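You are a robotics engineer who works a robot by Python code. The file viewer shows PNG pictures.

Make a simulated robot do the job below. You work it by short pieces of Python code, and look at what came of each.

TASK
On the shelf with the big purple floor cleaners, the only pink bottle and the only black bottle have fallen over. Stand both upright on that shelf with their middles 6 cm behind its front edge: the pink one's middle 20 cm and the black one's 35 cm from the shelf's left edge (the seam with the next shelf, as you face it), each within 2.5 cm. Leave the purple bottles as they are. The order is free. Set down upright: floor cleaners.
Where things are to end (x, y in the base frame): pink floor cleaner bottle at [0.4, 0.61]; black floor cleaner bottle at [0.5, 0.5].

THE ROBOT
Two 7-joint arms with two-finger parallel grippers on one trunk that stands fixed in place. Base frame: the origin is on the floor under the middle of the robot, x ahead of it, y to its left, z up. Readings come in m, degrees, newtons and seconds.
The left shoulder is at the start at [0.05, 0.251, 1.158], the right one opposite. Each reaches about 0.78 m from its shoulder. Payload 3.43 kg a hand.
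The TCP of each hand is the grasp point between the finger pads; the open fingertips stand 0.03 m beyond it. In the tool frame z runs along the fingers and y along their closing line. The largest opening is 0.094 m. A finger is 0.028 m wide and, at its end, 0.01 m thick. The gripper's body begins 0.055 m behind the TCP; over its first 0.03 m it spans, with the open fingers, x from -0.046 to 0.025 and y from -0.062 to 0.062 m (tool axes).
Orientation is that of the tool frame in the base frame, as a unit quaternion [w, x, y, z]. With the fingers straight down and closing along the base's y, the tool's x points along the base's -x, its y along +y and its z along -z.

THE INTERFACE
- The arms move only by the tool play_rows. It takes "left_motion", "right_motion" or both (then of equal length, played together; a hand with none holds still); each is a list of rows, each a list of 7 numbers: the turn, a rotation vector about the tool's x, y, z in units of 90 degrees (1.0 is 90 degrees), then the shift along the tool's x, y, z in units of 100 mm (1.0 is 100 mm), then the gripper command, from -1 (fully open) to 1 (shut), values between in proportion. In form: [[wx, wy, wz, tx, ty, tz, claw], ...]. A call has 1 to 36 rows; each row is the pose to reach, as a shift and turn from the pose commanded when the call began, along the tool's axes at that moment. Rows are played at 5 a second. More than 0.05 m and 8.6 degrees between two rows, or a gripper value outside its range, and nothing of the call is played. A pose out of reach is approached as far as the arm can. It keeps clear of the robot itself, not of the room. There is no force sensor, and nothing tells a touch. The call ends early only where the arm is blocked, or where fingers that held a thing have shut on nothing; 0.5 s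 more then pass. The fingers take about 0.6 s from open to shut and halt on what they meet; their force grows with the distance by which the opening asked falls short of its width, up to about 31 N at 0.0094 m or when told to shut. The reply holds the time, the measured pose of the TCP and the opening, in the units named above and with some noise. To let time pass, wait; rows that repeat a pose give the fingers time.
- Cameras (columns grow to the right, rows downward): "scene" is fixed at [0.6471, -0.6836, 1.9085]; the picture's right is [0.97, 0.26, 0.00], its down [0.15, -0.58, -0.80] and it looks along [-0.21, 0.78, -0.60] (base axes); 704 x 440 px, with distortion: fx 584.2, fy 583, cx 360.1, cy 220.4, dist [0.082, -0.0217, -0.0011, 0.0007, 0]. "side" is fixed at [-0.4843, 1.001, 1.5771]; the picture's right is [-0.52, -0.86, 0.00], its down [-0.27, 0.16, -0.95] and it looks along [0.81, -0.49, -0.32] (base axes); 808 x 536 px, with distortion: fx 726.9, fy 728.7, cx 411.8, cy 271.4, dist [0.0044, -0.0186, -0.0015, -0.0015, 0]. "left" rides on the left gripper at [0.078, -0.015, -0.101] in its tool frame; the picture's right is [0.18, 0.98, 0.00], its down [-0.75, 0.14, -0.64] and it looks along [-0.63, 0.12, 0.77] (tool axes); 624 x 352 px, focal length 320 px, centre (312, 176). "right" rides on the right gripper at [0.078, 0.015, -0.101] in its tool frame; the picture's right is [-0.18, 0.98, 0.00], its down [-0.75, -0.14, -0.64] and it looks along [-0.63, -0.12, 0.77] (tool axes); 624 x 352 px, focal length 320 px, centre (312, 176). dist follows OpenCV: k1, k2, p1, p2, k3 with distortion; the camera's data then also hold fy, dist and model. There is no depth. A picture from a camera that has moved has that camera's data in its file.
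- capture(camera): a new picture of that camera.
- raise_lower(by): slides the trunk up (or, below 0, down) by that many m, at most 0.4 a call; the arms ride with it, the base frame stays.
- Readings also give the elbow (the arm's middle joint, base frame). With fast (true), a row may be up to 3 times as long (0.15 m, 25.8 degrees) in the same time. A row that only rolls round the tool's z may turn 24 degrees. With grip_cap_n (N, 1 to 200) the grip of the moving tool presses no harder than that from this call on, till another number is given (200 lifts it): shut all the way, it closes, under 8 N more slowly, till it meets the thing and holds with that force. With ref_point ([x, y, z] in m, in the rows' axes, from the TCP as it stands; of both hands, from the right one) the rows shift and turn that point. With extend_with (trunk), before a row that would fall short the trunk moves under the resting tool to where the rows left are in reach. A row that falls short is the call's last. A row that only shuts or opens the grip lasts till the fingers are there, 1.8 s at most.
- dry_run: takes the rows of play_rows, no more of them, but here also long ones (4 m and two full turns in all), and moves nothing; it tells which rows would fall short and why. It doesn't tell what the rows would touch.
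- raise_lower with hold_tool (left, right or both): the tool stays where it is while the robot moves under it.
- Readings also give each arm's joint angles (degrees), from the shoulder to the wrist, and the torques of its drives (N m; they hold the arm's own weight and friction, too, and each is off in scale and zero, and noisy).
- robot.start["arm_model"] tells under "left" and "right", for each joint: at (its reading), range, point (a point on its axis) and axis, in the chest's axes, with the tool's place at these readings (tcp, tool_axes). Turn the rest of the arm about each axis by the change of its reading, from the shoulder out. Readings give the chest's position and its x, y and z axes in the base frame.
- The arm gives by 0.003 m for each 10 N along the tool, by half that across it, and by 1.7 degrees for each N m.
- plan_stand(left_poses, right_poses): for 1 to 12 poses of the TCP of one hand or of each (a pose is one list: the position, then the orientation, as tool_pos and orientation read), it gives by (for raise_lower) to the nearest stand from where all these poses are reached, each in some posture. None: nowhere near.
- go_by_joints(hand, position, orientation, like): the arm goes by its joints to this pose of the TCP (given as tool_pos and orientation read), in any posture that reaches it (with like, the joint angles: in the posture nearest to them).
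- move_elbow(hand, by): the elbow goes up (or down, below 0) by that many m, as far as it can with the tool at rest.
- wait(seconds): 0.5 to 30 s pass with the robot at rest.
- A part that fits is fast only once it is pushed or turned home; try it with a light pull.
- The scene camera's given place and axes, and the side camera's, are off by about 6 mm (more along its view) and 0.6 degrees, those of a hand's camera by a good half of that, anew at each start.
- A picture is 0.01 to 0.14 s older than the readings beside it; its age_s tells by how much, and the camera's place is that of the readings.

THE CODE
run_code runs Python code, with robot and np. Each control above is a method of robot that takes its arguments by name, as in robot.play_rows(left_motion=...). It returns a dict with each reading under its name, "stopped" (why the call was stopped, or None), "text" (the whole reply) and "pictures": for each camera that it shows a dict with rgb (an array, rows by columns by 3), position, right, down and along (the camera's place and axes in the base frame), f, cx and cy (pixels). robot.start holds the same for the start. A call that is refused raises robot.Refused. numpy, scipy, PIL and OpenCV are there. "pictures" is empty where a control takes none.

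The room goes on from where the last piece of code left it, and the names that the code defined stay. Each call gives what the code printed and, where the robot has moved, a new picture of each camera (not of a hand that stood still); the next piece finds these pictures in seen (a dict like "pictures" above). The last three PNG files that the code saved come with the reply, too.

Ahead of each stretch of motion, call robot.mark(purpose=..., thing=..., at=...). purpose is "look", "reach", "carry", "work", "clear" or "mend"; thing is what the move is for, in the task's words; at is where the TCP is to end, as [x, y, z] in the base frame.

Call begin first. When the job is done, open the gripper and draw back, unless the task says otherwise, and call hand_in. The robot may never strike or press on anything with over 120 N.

Request:
begin()

```text
The code runs in /workdir/runs/start0.
clock: 0.0
left_tool_pos: [0.2775, 0.2928, 1.344]
left_orientation: [-0.001, 0.0, 1.0, 0.0]
left_width: 0.094
left_joint angles: [1.7, 141.9, 39.2, 90.4, -30.2, 114.0, -146.7]
left_joint torques: [4.43, 4.51, 3.02, -3.98, 0.03, 0.01, 0.0]
left_elbow: [0.0574, 0.4265, 1.4008]
right_tool_pos: [0.299, -0.3158, 1.3436]
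right_orientation: [0.0, 0.002, 1.0, 0.001]
right_width: 0.094
right_joint angles: [-1.4, 140.7, 38.9, 86.3, 145.9, -115.2, 29.5]
right_joint torques: [5.02, 4.97, 2.91, -4.01, 0.01, -0.02, 0.03]
right_elbow: [0.0716, -0.4275, 1.3959]
trunk travel left (down, up): [-0.374, 0.058]
chest position: [0.0001, 0.0003, 1.1592]
chest axes: [[1.0, 0.0004, 0.0], [-0.0004, 1.0, 0.0], [0.0, 0.0, 1.0]]
at 0 s; pictures: scene, right, left, side
```

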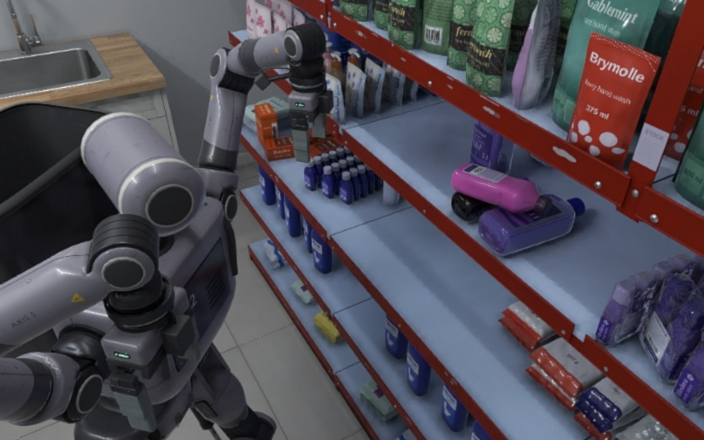

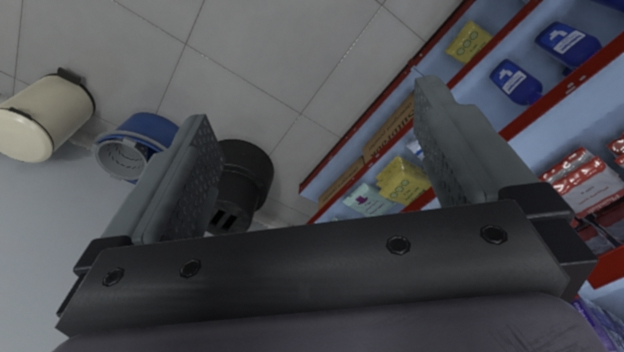

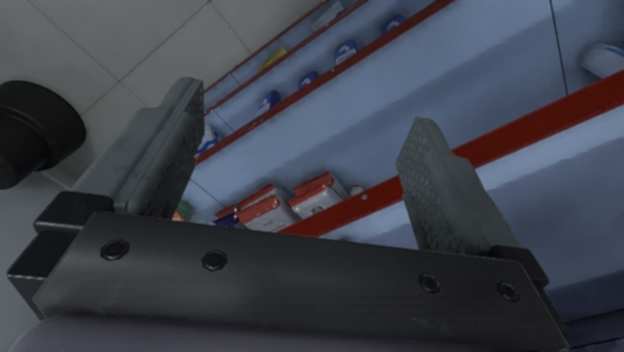

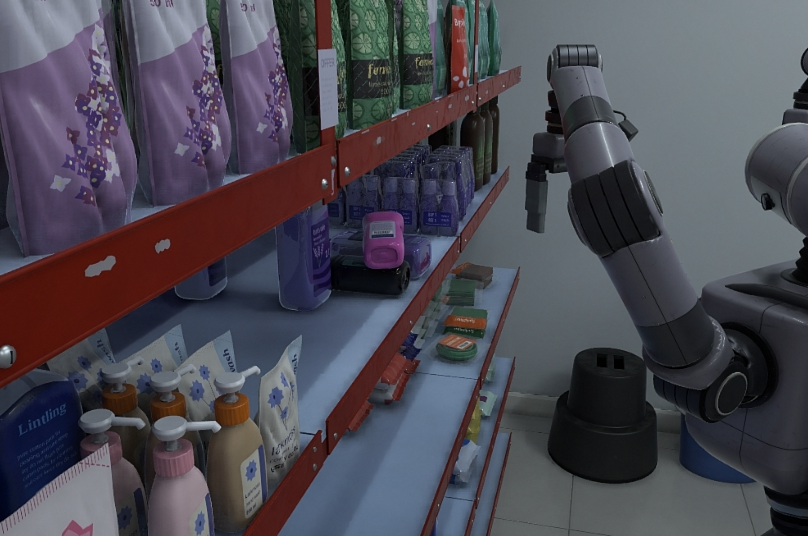

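```python
import cv2, json
from PIL import Image
S=robot.start
print(S.keys())
for k,v in S['pictures'].items():
    print(k,{a:(b if a!='rgb' else b.shape) for a,b in v.items()})
print(S['arm_model'])
print(S['text'])
def crop(img,box,s,name):
    x0,y0,x1,y1=box
    im=Image.fromarray(np.asarray(img).astype(np.uint8)).crop(box).resize(((x1-x0)*s,(y1-y0)*s),Image.BICUBIC); im.save(name)
crop(S['pictures']['scene']['rgb'],(420,110,620,280),6,'a.png')
crop(S['pictures']['side']['rgb'],(260,170,480,340),6,'b.png')
```

```text
dict_keys(['stopped', 'text', 'clock', 'left_tool_pos', 'left_orientation', 'left_width', 'left_joint angles', 'left_joint torques', 'left_elbow', 'right_tool_pos', 'right_orientation', 'right_width', 'right_joint angles', 'right_joint torques', 'right_elbow', 'trunk travel left (down, up)', 'chest position', 'chest axes', 'pictures', 'arm_model'])
scene {'position': array([ 0.6471, -0.6836,  1.9085]), 'right': array([0.9668, 0.2556, 0.    ]), 'down': array([ 0.1524, -0.5764, -0.8029]), 'along': array([-0.2052,  0.7762, -0.5962]), 'f': 584.2, 'cx': 360.1, 'cy': 220.4, 'fy': 583.0, 'dist': array([ 0.082 , -0.0217, -0.0011,  0.0007,  0.    ]), 'model': 'radial', 'age_s': 0.101, 'rgb': (440, 704, 3)}
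right {'position': array([ 0.2197, -0.2999,  1.445 ]), 'right': array([0.187 , 0.9824, 0.0038]), 'down': array([ 0.7529, -0.1457,  0.6418]), 'along': array([ 0.631 , -0.1171, -0.7668]), 'f': 320.0, 'cx': 312.0, 'cy': 176.0, 'age_s': 0.021, 'rgb': (352, 624, 3)}
left {'position': array([0.201 , 0.2778, 1.4445]), 'right': array([-0.182 ,  0.9833, -0.0012]), 'down': array([0.7539, 0.1403, 0.6419]), 'along': array([ 0.6314,  0.116 , -0.7668]), 'f': 320.0, 'cx': 312.0, 'cy': 176.0, 'age_s': 0.039, 'rgb': (352, 624, 3)}
side {'position': array([-0.4843,  1.001 ,  1.5771]), 'right': array([-0.5183, -0.8552,  0.    ]), 'down': array([-0.271 ,  0.1642, -0.9485]), 'along': array([ 0.8111, -0.4916, -0.3168]), 'f': 726.9, 'cx': 411.8, 'cy': 271.4, 'fy': 728.7, 'dist': array([ 0.0044, -0.0186, -0.0015, -0.0015,  0.    ]), 'model': 'radial', 'age_s': 0.069, 'rgb': (536, 808, 3)}
{'left': {'at': [1.67, 141.9, 39.19, 90.44, -30.19, 113.97, -146.68], 'range': [[-66.0, 170.0], [-23.0, 147.0], [-147.0, 147.0], [2.0, 144.0], [-164.0, 164.0], [-115.0, 115.0], [-172.0, 172.0]], 'point': [[0.05, 0.1867, 0.0], [0.05, 0.2511, 0.0], [0.048, 0.3062, 0.0702], [0.0585, 0.4248, 0.2423], [0.1285, 0.3908, 0.2956], [0.278, 0.2925, 0.3751], [0.278, 0.2925, 0.3201]], 'axis': [[0.0, -1.0, 0.0], [0.9996, 0.0, 0.0291], [0.0229, -0.617, -0.7866], [0.6456, 0.6099, -0.4596], [-0.7635, 0.502, -0.4062], [0.5495, 0.8355, -0.0001], [0.0, 0.0001, 1.0]], 'slides': [False, False, False, False, False, False, False], 'tcp': [0.278, 0.2925, 0.1851], 'tool_axes': [[-1.0, 0.0002, 0.0], [0.0002, 1.0, -0.0001], [0.0, -0.0001, -1.0]]}, 'right': {'at': [-1.44, 140.72, 38.88, 86.33, 145.86, -115.16, 29.55], 'range': [[-66.0, 170.0], [-23.0, 147.0], [-147.0, 147.0], [2.0, 144.0], [-164.0, 164.0], [-115.0, 115.0], [-172.0, 172.0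]], 'point': [[0.05, -0.1867, 0.0], [0.05, -0.2511, 0.0], [0.0517, -0.3077, 0.0691], [0.0716, -0.4298, 0.2379], [0.1435, -0.4021, 0.2921], [0.2978, -0.3151, 0.3756], [0.2979, -0.315, 0.3206]], 'axis': [[0.0, -1.0, 0.0], [-0.9997, 0.0, 0.0252], [0.0195, -0.633, 0.7739], [-0.6152, 0.6026, 0.5084], [0.7878, 0.4445, 0.4264], [0.4918, -0.8707, -0.0009], [0.0007, 0.0015, -1.0]], 'slides': [False, False, False, False, False, False, False], 'tcp': [0.298, -0.3148, 0.1856], 'tool_axes': [[-1.0, 0.0016, -0.0007], [0.0016, 1.0, 0.0015], [0.0007, 0.0015, -1.0]]}}
clock: 0.0
left_tool_pos: [0.2775, 0.2928, 1.344]
left_orientation: [-0.001, 0.0, 1.0, 0.0]
left_width: 0.094
left_joint angles: [1.7, 141.9, 39.2, 90.4, -30.2, 114.0, -146.7]
left_joint torques: [4.43, 4.51, 3.02, -3.98, 0.03, 0.01, 0.0]
left_elbow: [0.0574, 0.4265, 1.4008]
right_tool_pos: [0.299, -0.3158, 1.3436]
right_orientation: [0.0, 0.002, 1.0, 0.001]
right_width: 0.094
right_joint angles: [-1.4, 140.7, 38.9, 86.3, 145.9, -115.2, 29.5]
right_joint torques: [5.02, 4.97, 2.91, -4.01, 0.01, -0.02, 0.03]
right_elbow: [0.0716, -0.4275, 1.3959]
trunk travel left (down, up): [-0.374, 0.058]
chest position: [0.0001, 0.0003, 1.1592]
chest axes: [[1.0, 0.0004, 0.0], [-0.0004, 1.0, 0.0], [0.0, 0.0, 1.0]]
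at 0 s; pictures: a.png, b.png
```

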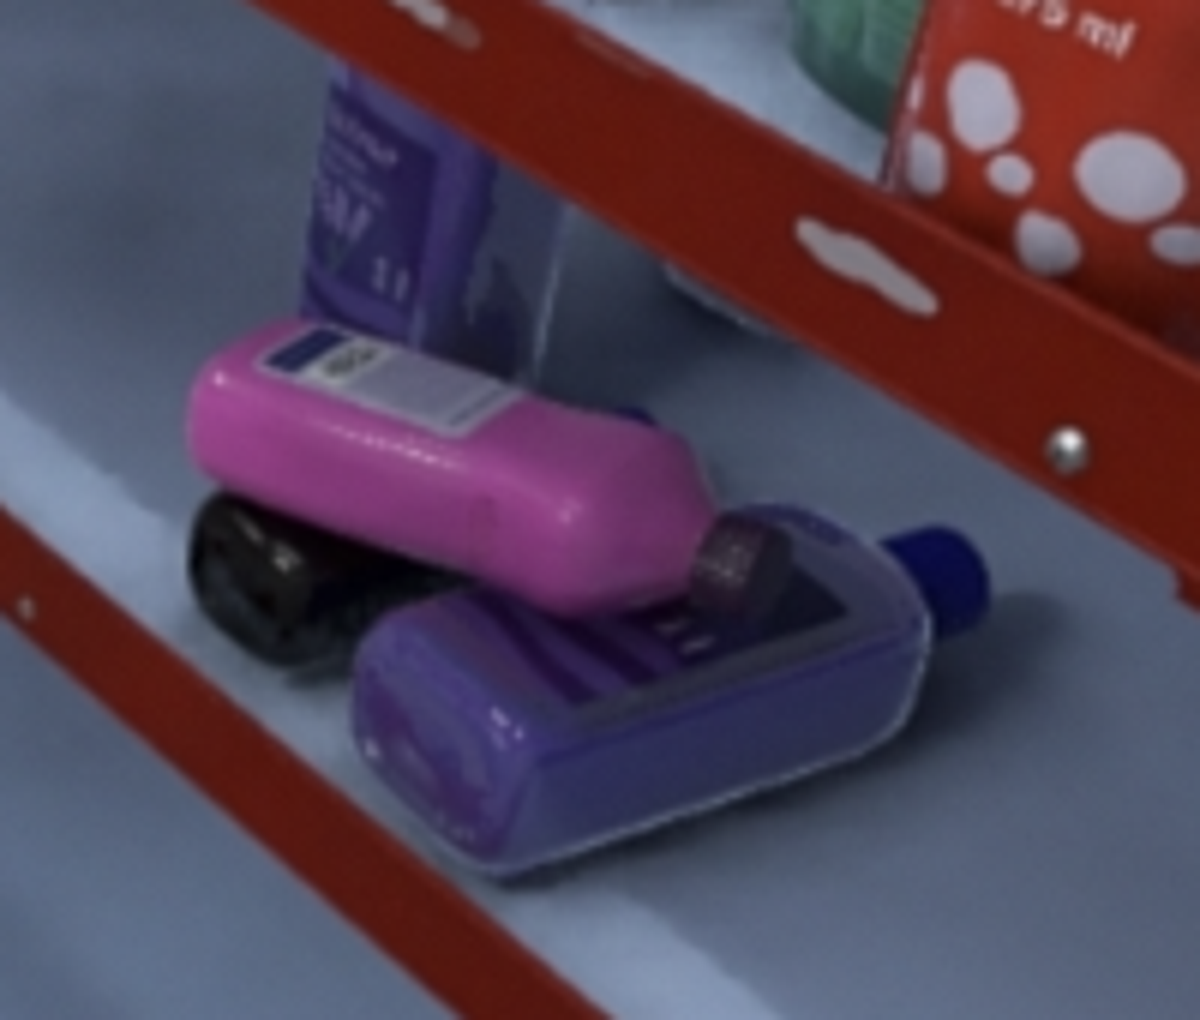

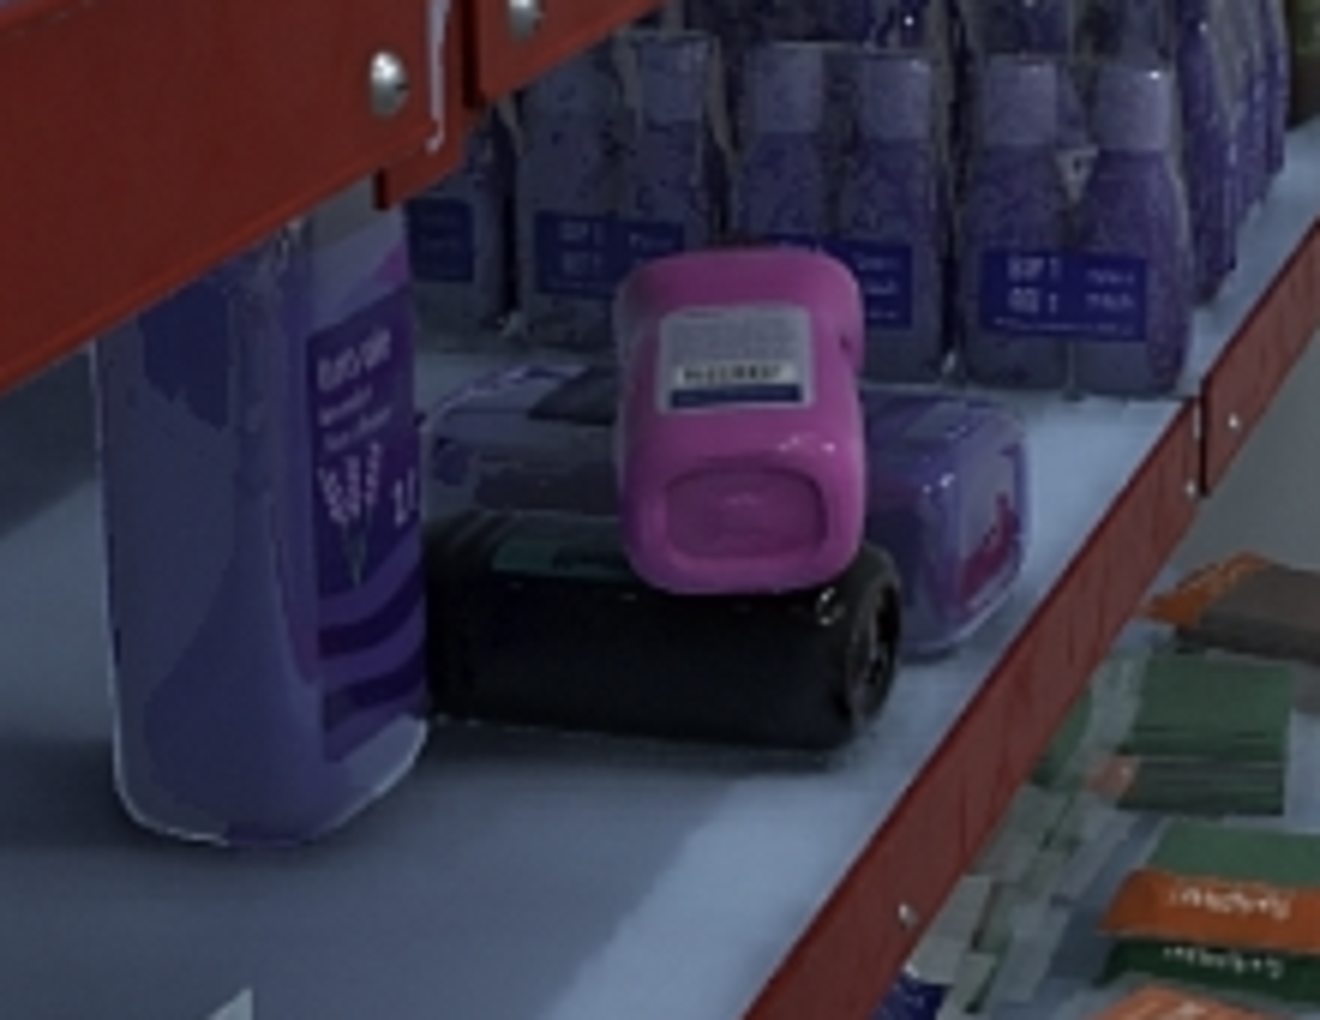

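```python
from scipy.spatial.transform import Rotation as Rot
from scipy.optimize import least_squares
def avgcap(cam,n=6):
    ims=[];
    for i in range(n):
        r=robot.capture(camera=cam); p=r['pictures'][cam]; ims.append(p['rgb'].astype(float))
    p=dict(p); p['rgb']=np.mean(ims,0); return p
def ray(c,u,v):
    K=np.array([[c['f'],0,c['cx']],[0,c.get('fy',c['f']),c['cy']],[0,0,1.]])
    d=c.get('dist',np.zeros(5))
    x=cv2.undistortPoints(np.array([[[u,v]]],float),K,np.array(d,float))[0,0]
    r=x[0]*np.array(c['right'])+x[1]*np.array(c['down'])+np.array(c['along'])
    return np.array(c['position']),r/np.linalg.norm(r)
def proj(c,P):
    P=np.atleast_2d(np.array(P,float))-c['position']
    Q=np.c_[P@c['right'],P@c['down'],P@c['along']]
    K=np.array([[c['f'],0,c['cx']],[0,c.get('fy',c['f']),c['cy']],[0,0,1.]])
    d=np.array(c.get('dist',np.zeros(5)),float)
    return cv2.projectPoints(Q,np.zeros(3),np.zeros(3),K,d)[0][:,0]
def tri(obs):
    A=np.zeros((3,3));b=np.zeros(3);rs=[]
    for c,u,v in obs:
        o,r=ray(c,u,v);M=np.eye(3)-np.outer(r,r);A+=M;b+=M@o;rs.append((o,M))
    P=np.linalg.solve(A,b)
    return P,[float(np.linalg.norm(M@(P-o))) for o,M in rs]
def onz(c,u,v,z):
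    o,r=ray(c,u,v);return o+r*(z-o[2])/r[2]
def view(c,box,s,name,gam=0.7,pts=None,lines=None,grid=20):
    img=np.clip(255*(np.asarray(c['rgb'],float)/255)**gam,0,255).astype(np.uint8)
    x0,y0,x1,y1=box
    im=np.array(Image.fromarray(img).crop(box).resize((int((x1-x0)*s),int((y1-y0)*s)),Image.BICUBIC))
    T=lambda p:(int(round((p[0]-x0+.5)*s)),int(round((p[1]-y0+.5)*s)))
    if grid:
        for x in range((x0//grid+1)*grid,x1,grid):
            X=T((x,0))[0];cv2.line(im,(X,0),(X,8),(255,255,0),1);cv2.putText(im,str(x),(X-12,20),0,.4,(255,255,0),1)
            for y in range((y0//grid+1)*grid,y1,grid): cv2.circle(im,T((x,y)),1,(255,255,0),-1)
        for y in range((y0//grid+1)*grid,y1,grid):
            Y=T((0,y))[1];cv2.line(im,(0,Y),(8,Y),(255,255,0),1);cv2.putText(im,str(y),(10,Y+4),0,.4,(255,255,0),1)
    if pts is not None:
        for p in proj(c,pts): cv2.circle(im,T(p),2,(0,255,0),-1)
    if lines is not None:
        for L in lines:
            q=proj(c,L)
            for a,b in zip(q[:-1],q[1:]): cv2.line(im,T(a),T(b),(0,255,0),1,cv2.LINE_AA)
    Image.fromarray(im).save(name)
sc0=avgcap('scene');sd0=avgcap('side');lf0=avgcap('left');rt0=avgcap('right')
view(sc0,(220,0,704,440),3,'a.png')
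view(sd0,(150,40,560,536),3,'b.png')
view(lf0,(0,0,624,352),2,'c.png')
print(robot.capture(camera='scene')['text'])
```

```text
taken
at 0 s; pictures: a.png, b.png, c.png
```

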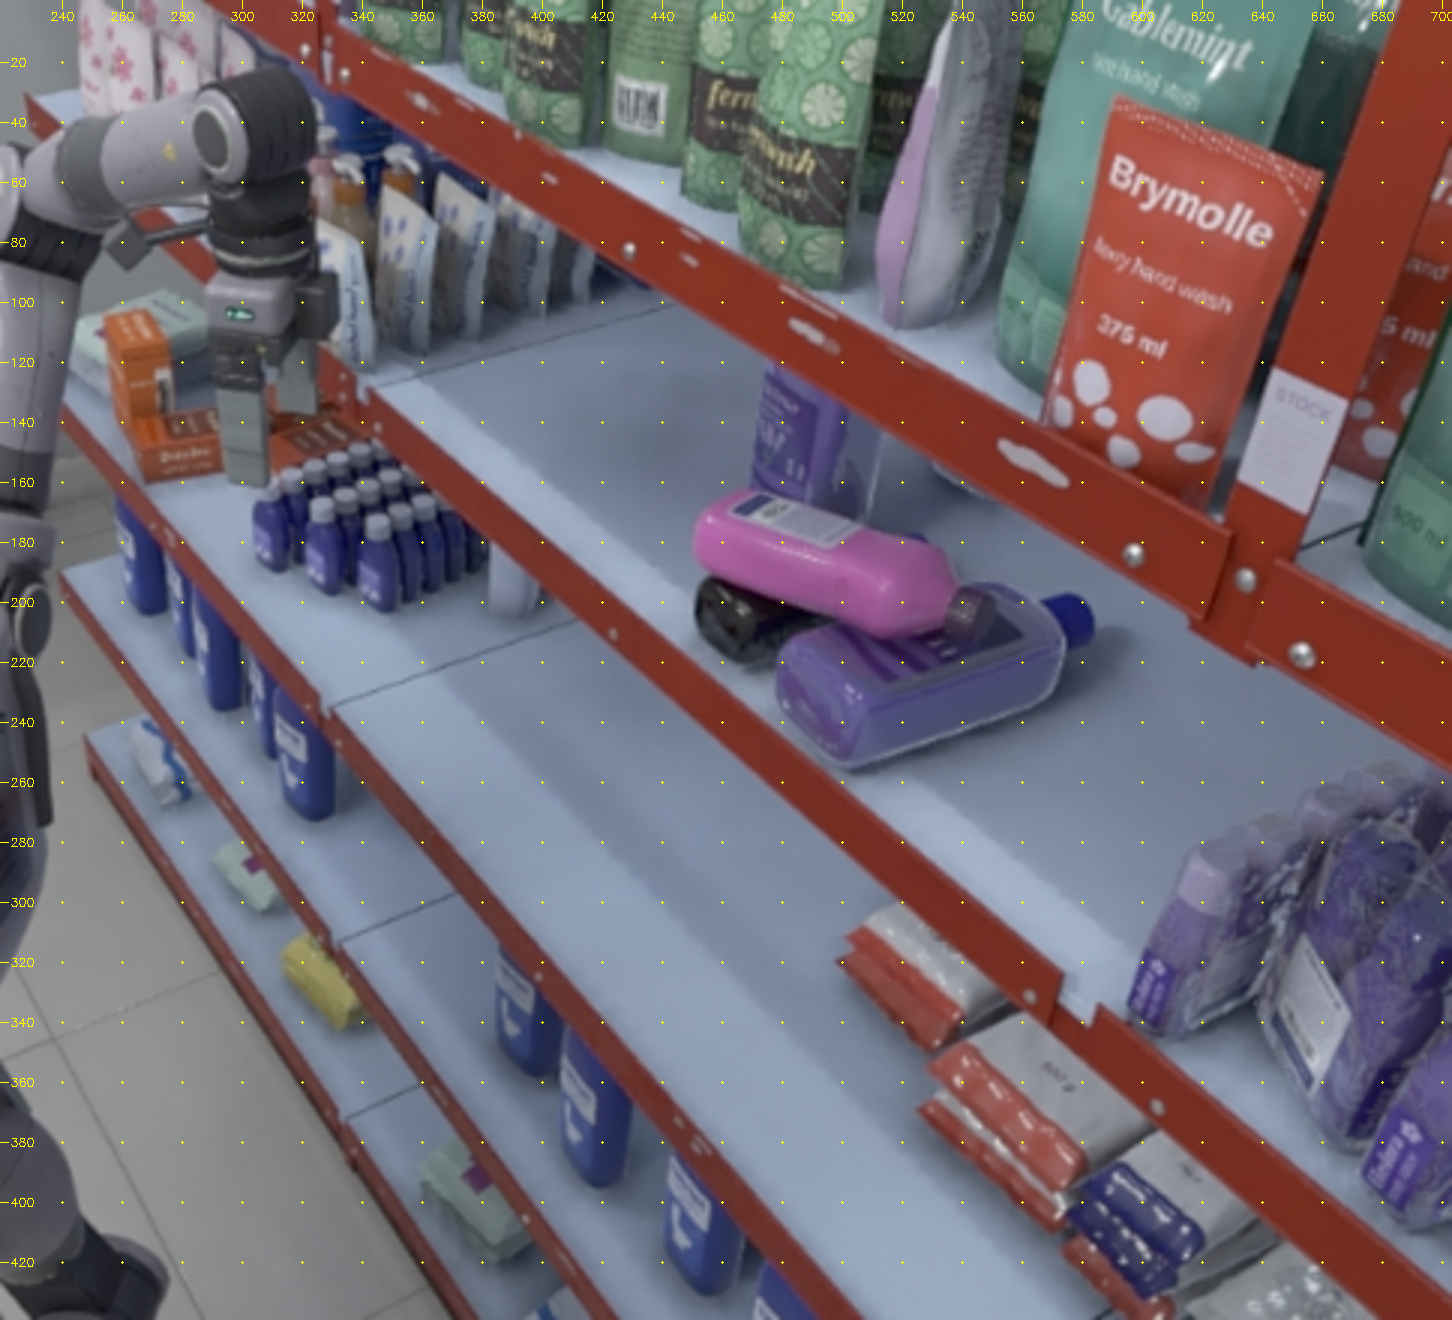

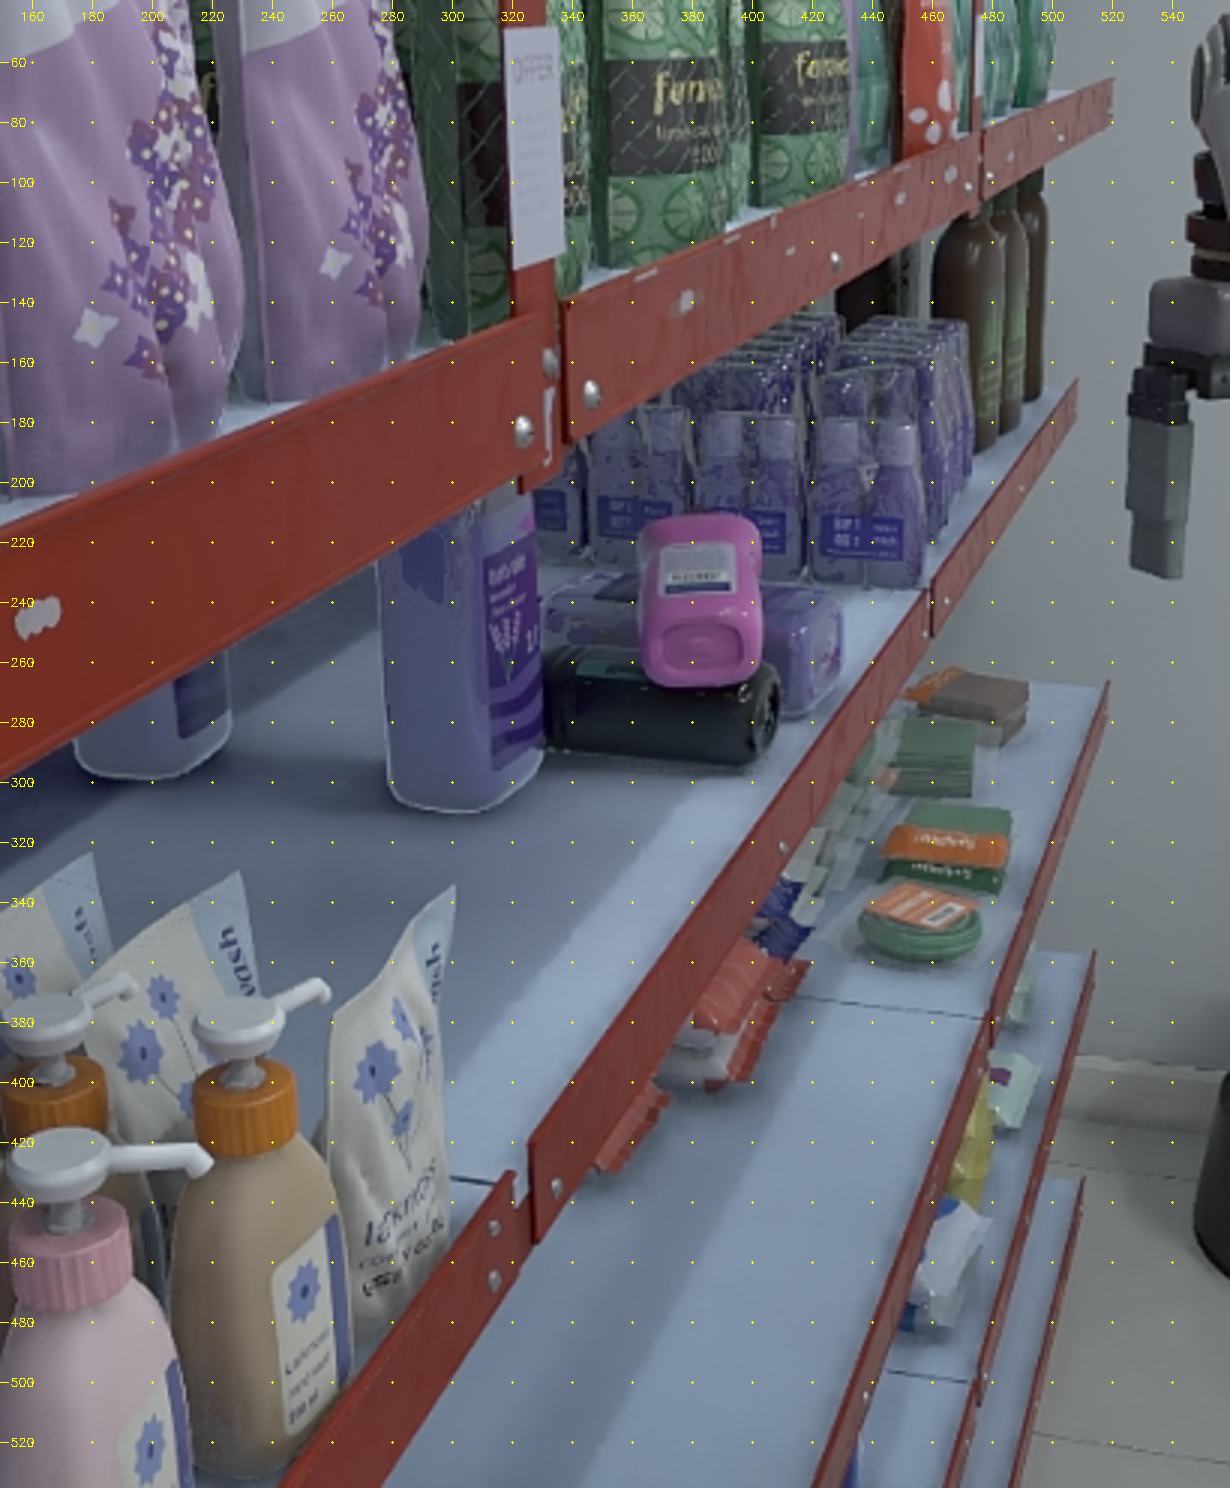

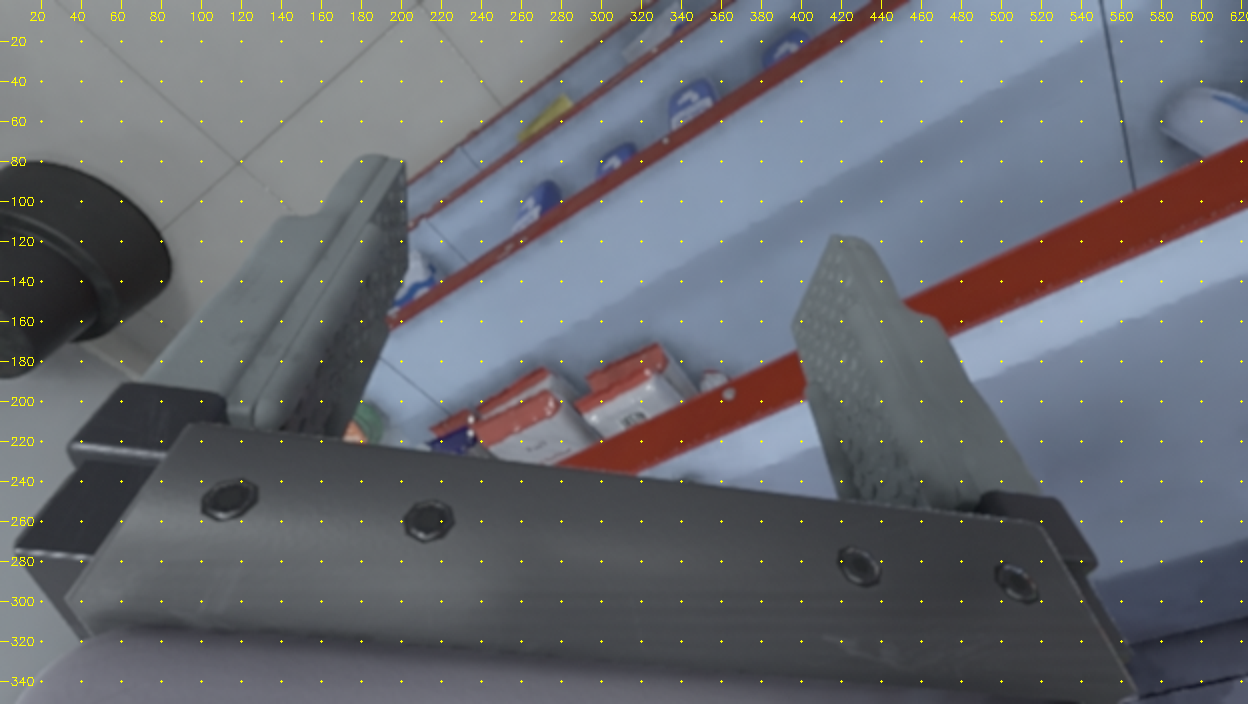

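```python
C={'Lscrew':((345,141.5),(334.7,434.5)),'Mscrew':((423.5,210.5),(410.3,321.3)),'Rscrew':((562.5,331.3),(457.5,250.3)),'Nscrew':((605,368),(464.7,239.5)),
'TL':((343,128.5),(325.5,420)),'TR':((573.5,323.5),(458.5,236)),
'uL':((334.3,23.7),(346.3,170.5)),'uM':((429,82.5),(427.7,126.3)),'uR':((597.3,184),(472,101)),'uN':((653,217),(479,98)),'uP':((321,15.5),(323.7,183))}
for k,(a,b) in C.items():
    P,e=tri([(sc0,*a),(sd0,*b)]);print(k,P.round(4),np.round(e,4))
print(tri([(sc0,423.5,210.5),(lf0,363.5,196)]),tri([(sd0,410.3,321.3),(lf0,363.5,196)]))
view(sc0,(270,60,370,180),10,'a.png',grid=10)
view(sd0,(500,110,600,250),8,'b.png',grid=10)
view(sc0,(60,260,240,440),6,'c.png',grid=10)
```

```text
Lscrew [0.2354 0.6831 1.1135] [0.0094 0.0094]
Mscrew [0.5013 0.4153 1.1119] [0.01 0.01]
Rscrew [0.804  0.1093 1.112 ] [0.0105 0.0105]
Nscrew [0.8699 0.0434 1.1114] [0.0108 0.0108]
TL [0.2255 0.699  1.1436] [0.0099 0.0099]
TR [0.8153 0.1007 1.1424] [0.012 0.012]
uL [0.2235 0.6607 1.4389] [0.0093 0.0093]
uM [0.4984 0.382  1.4379] [0.0094 0.0094]
uR [0.7898 0.0864 1.4386] [0.0086 0.0086]
uN [0.8544 0.0213 1.4374] [0.0093 0.0093]
uP [0.1744 0.7099 1.439 ] [0.0093 0.0093]
(array([0.50376428, 0.41233247, 1.11539775]), [0.007968660896330857, 0.007968660896331017]) (array([0.50135992, 0.40835435, 1.10515196]), [0.00227582461727271, 0.0022758246172727868])
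at 0 s; pictures: a.png, b.png, c.png
```

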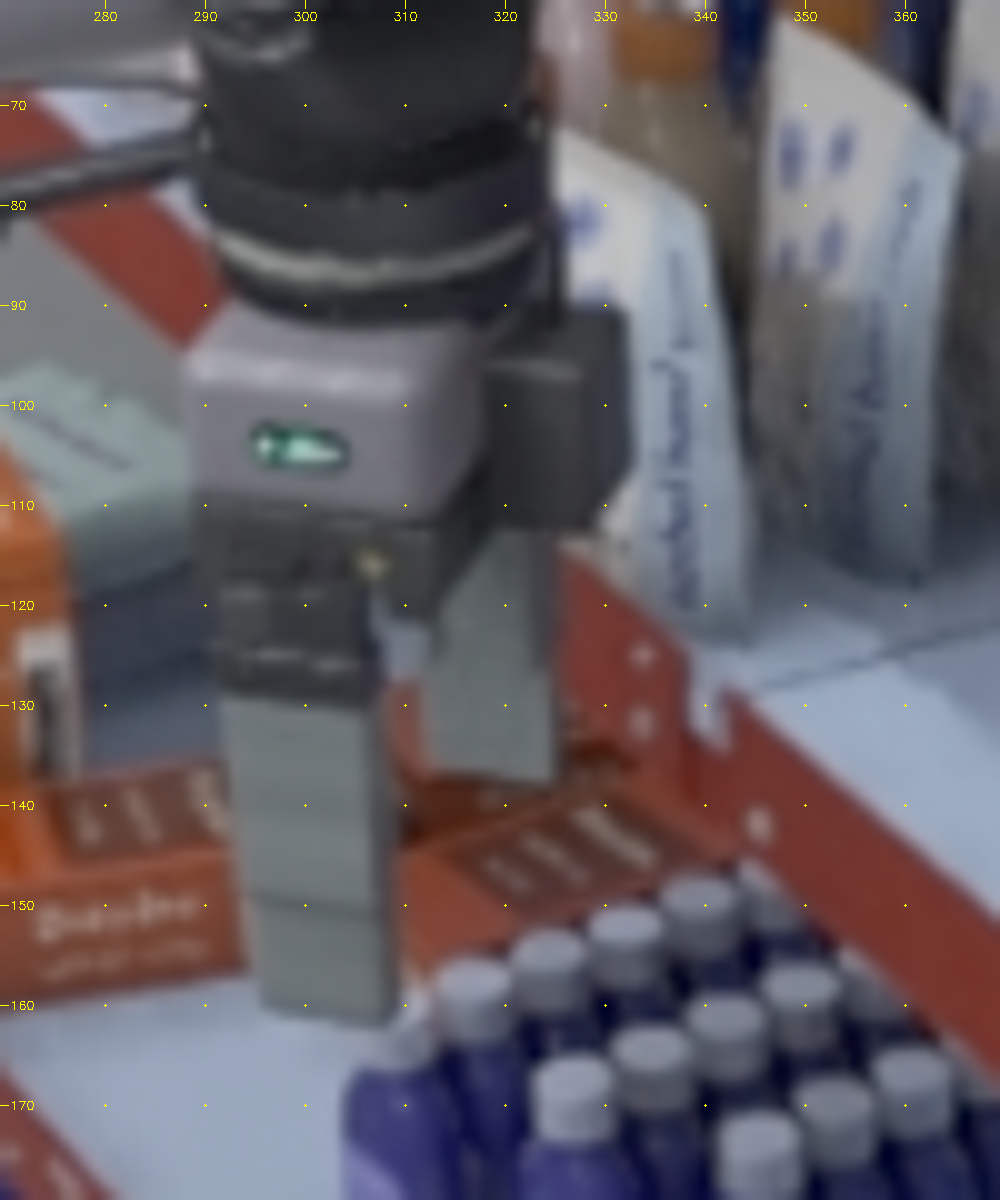

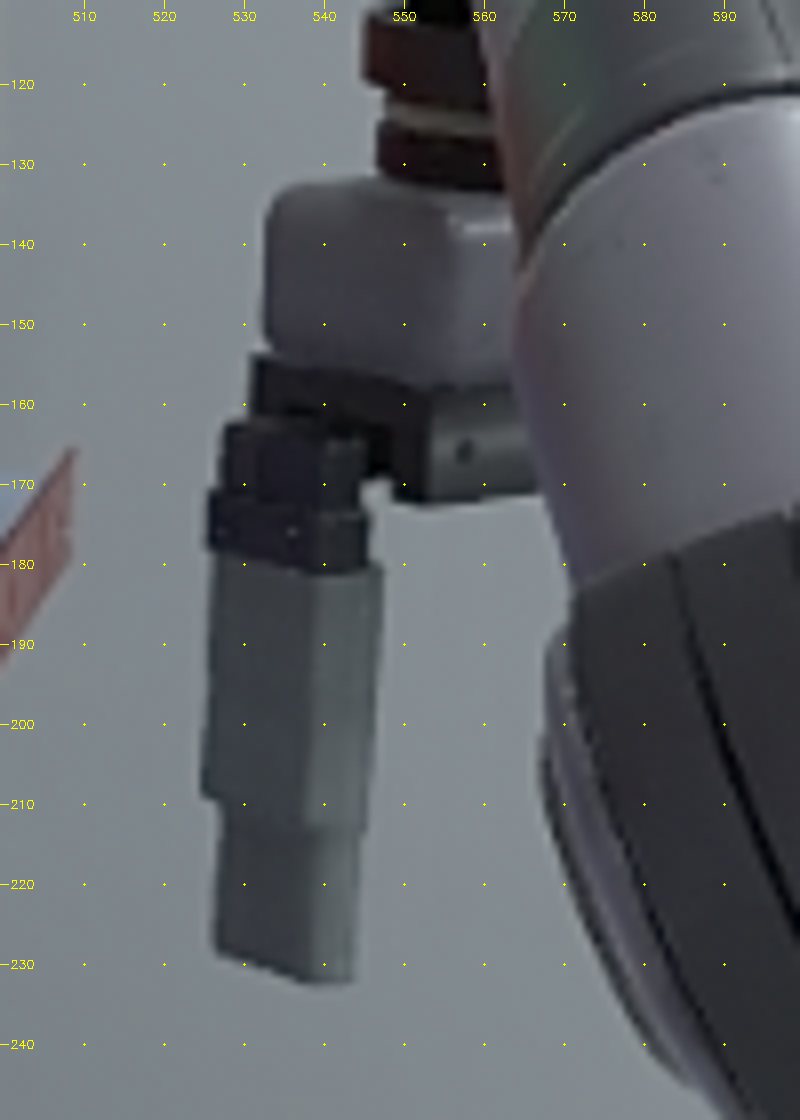

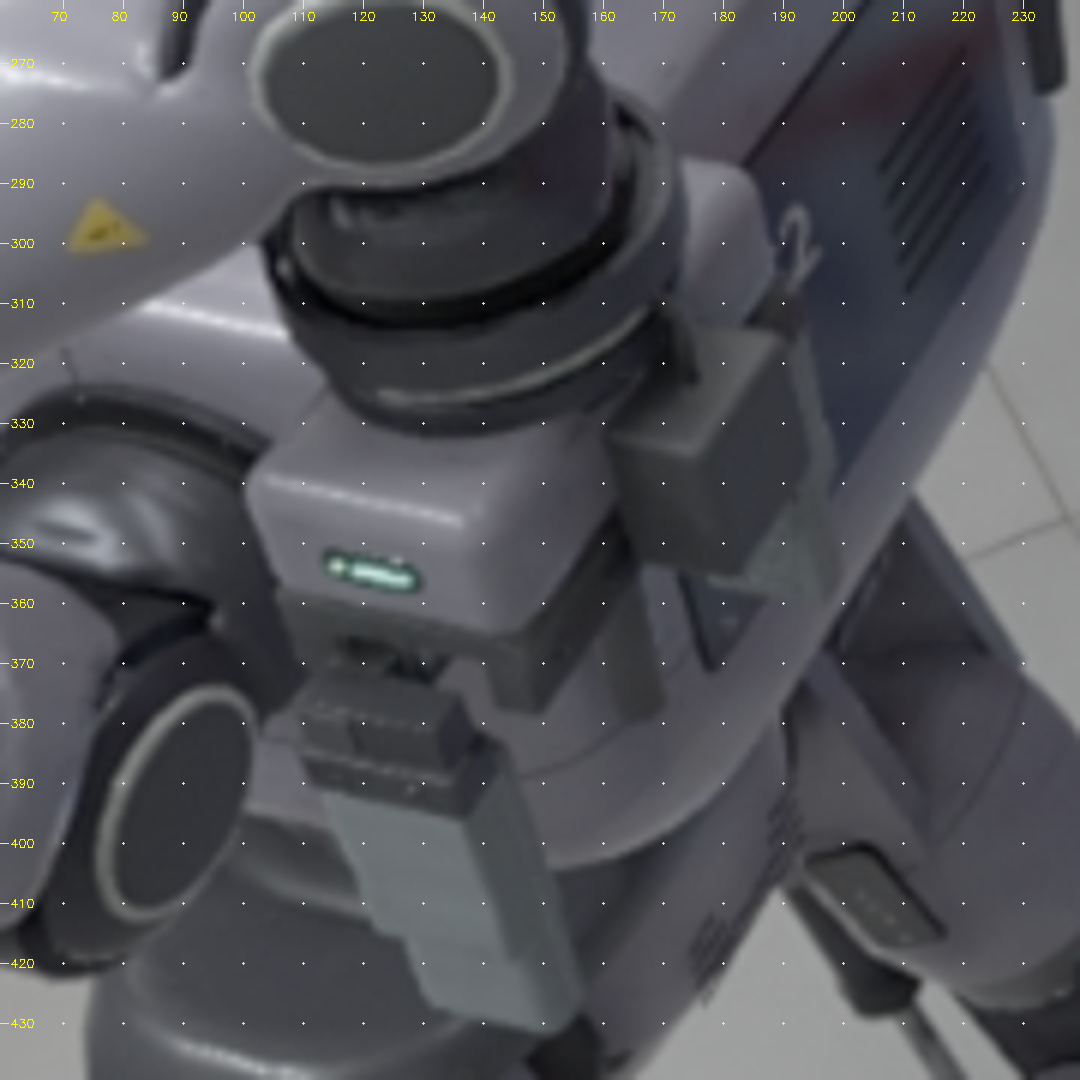

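```python
L=np.array([0.2778,0.2928,1.314]);Rr=np.array([0.2985,-0.315,1.314])
known=[('scene',L+[0,-.057,0],(302,161.5)),('scene',L+[0,.047,0],(318.5,137)),
('side',L+[.014,.057,0],(526.3,229.3)),('side',L+[-.014,.057,0],(538.7,232.6)),('side',L+[-.014,.047,0],(543.7,232)),
('scene',Rr+[0,-.057,0],(142,429.5)),('scene',Rr+[0,.047,0],(188,358.5))]
cams={'scene':sc0,'side':sd0,'left':lf0,'right':rt0}
for n,P,uv in known: print(n,proj(cams[n],P).round(1),uv)
view(rt0,(312,0,624,352),4,'a.png')
view(sc0,(480,280,640,440),7,'b.png',grid=10)
view(lf0,(180,0,460,250),5,'c.png')
```

```text
scene [[297.7 164.8]] (302, 161.5)
scene [[314.5 139.8]] (318.5, 137)
side [[520.6 223.6]] (526.3, 229.3)
side [[533.5 228. ]] (538.7, 232.6)
side [[539. 227.]] (543.7, 232)
scene [[130.5 438. ]] (142, 429.5)
scene [[178.  365.7]] (188, 358.5)
at 0 s; pictures: a.png, b.png, c.png
```

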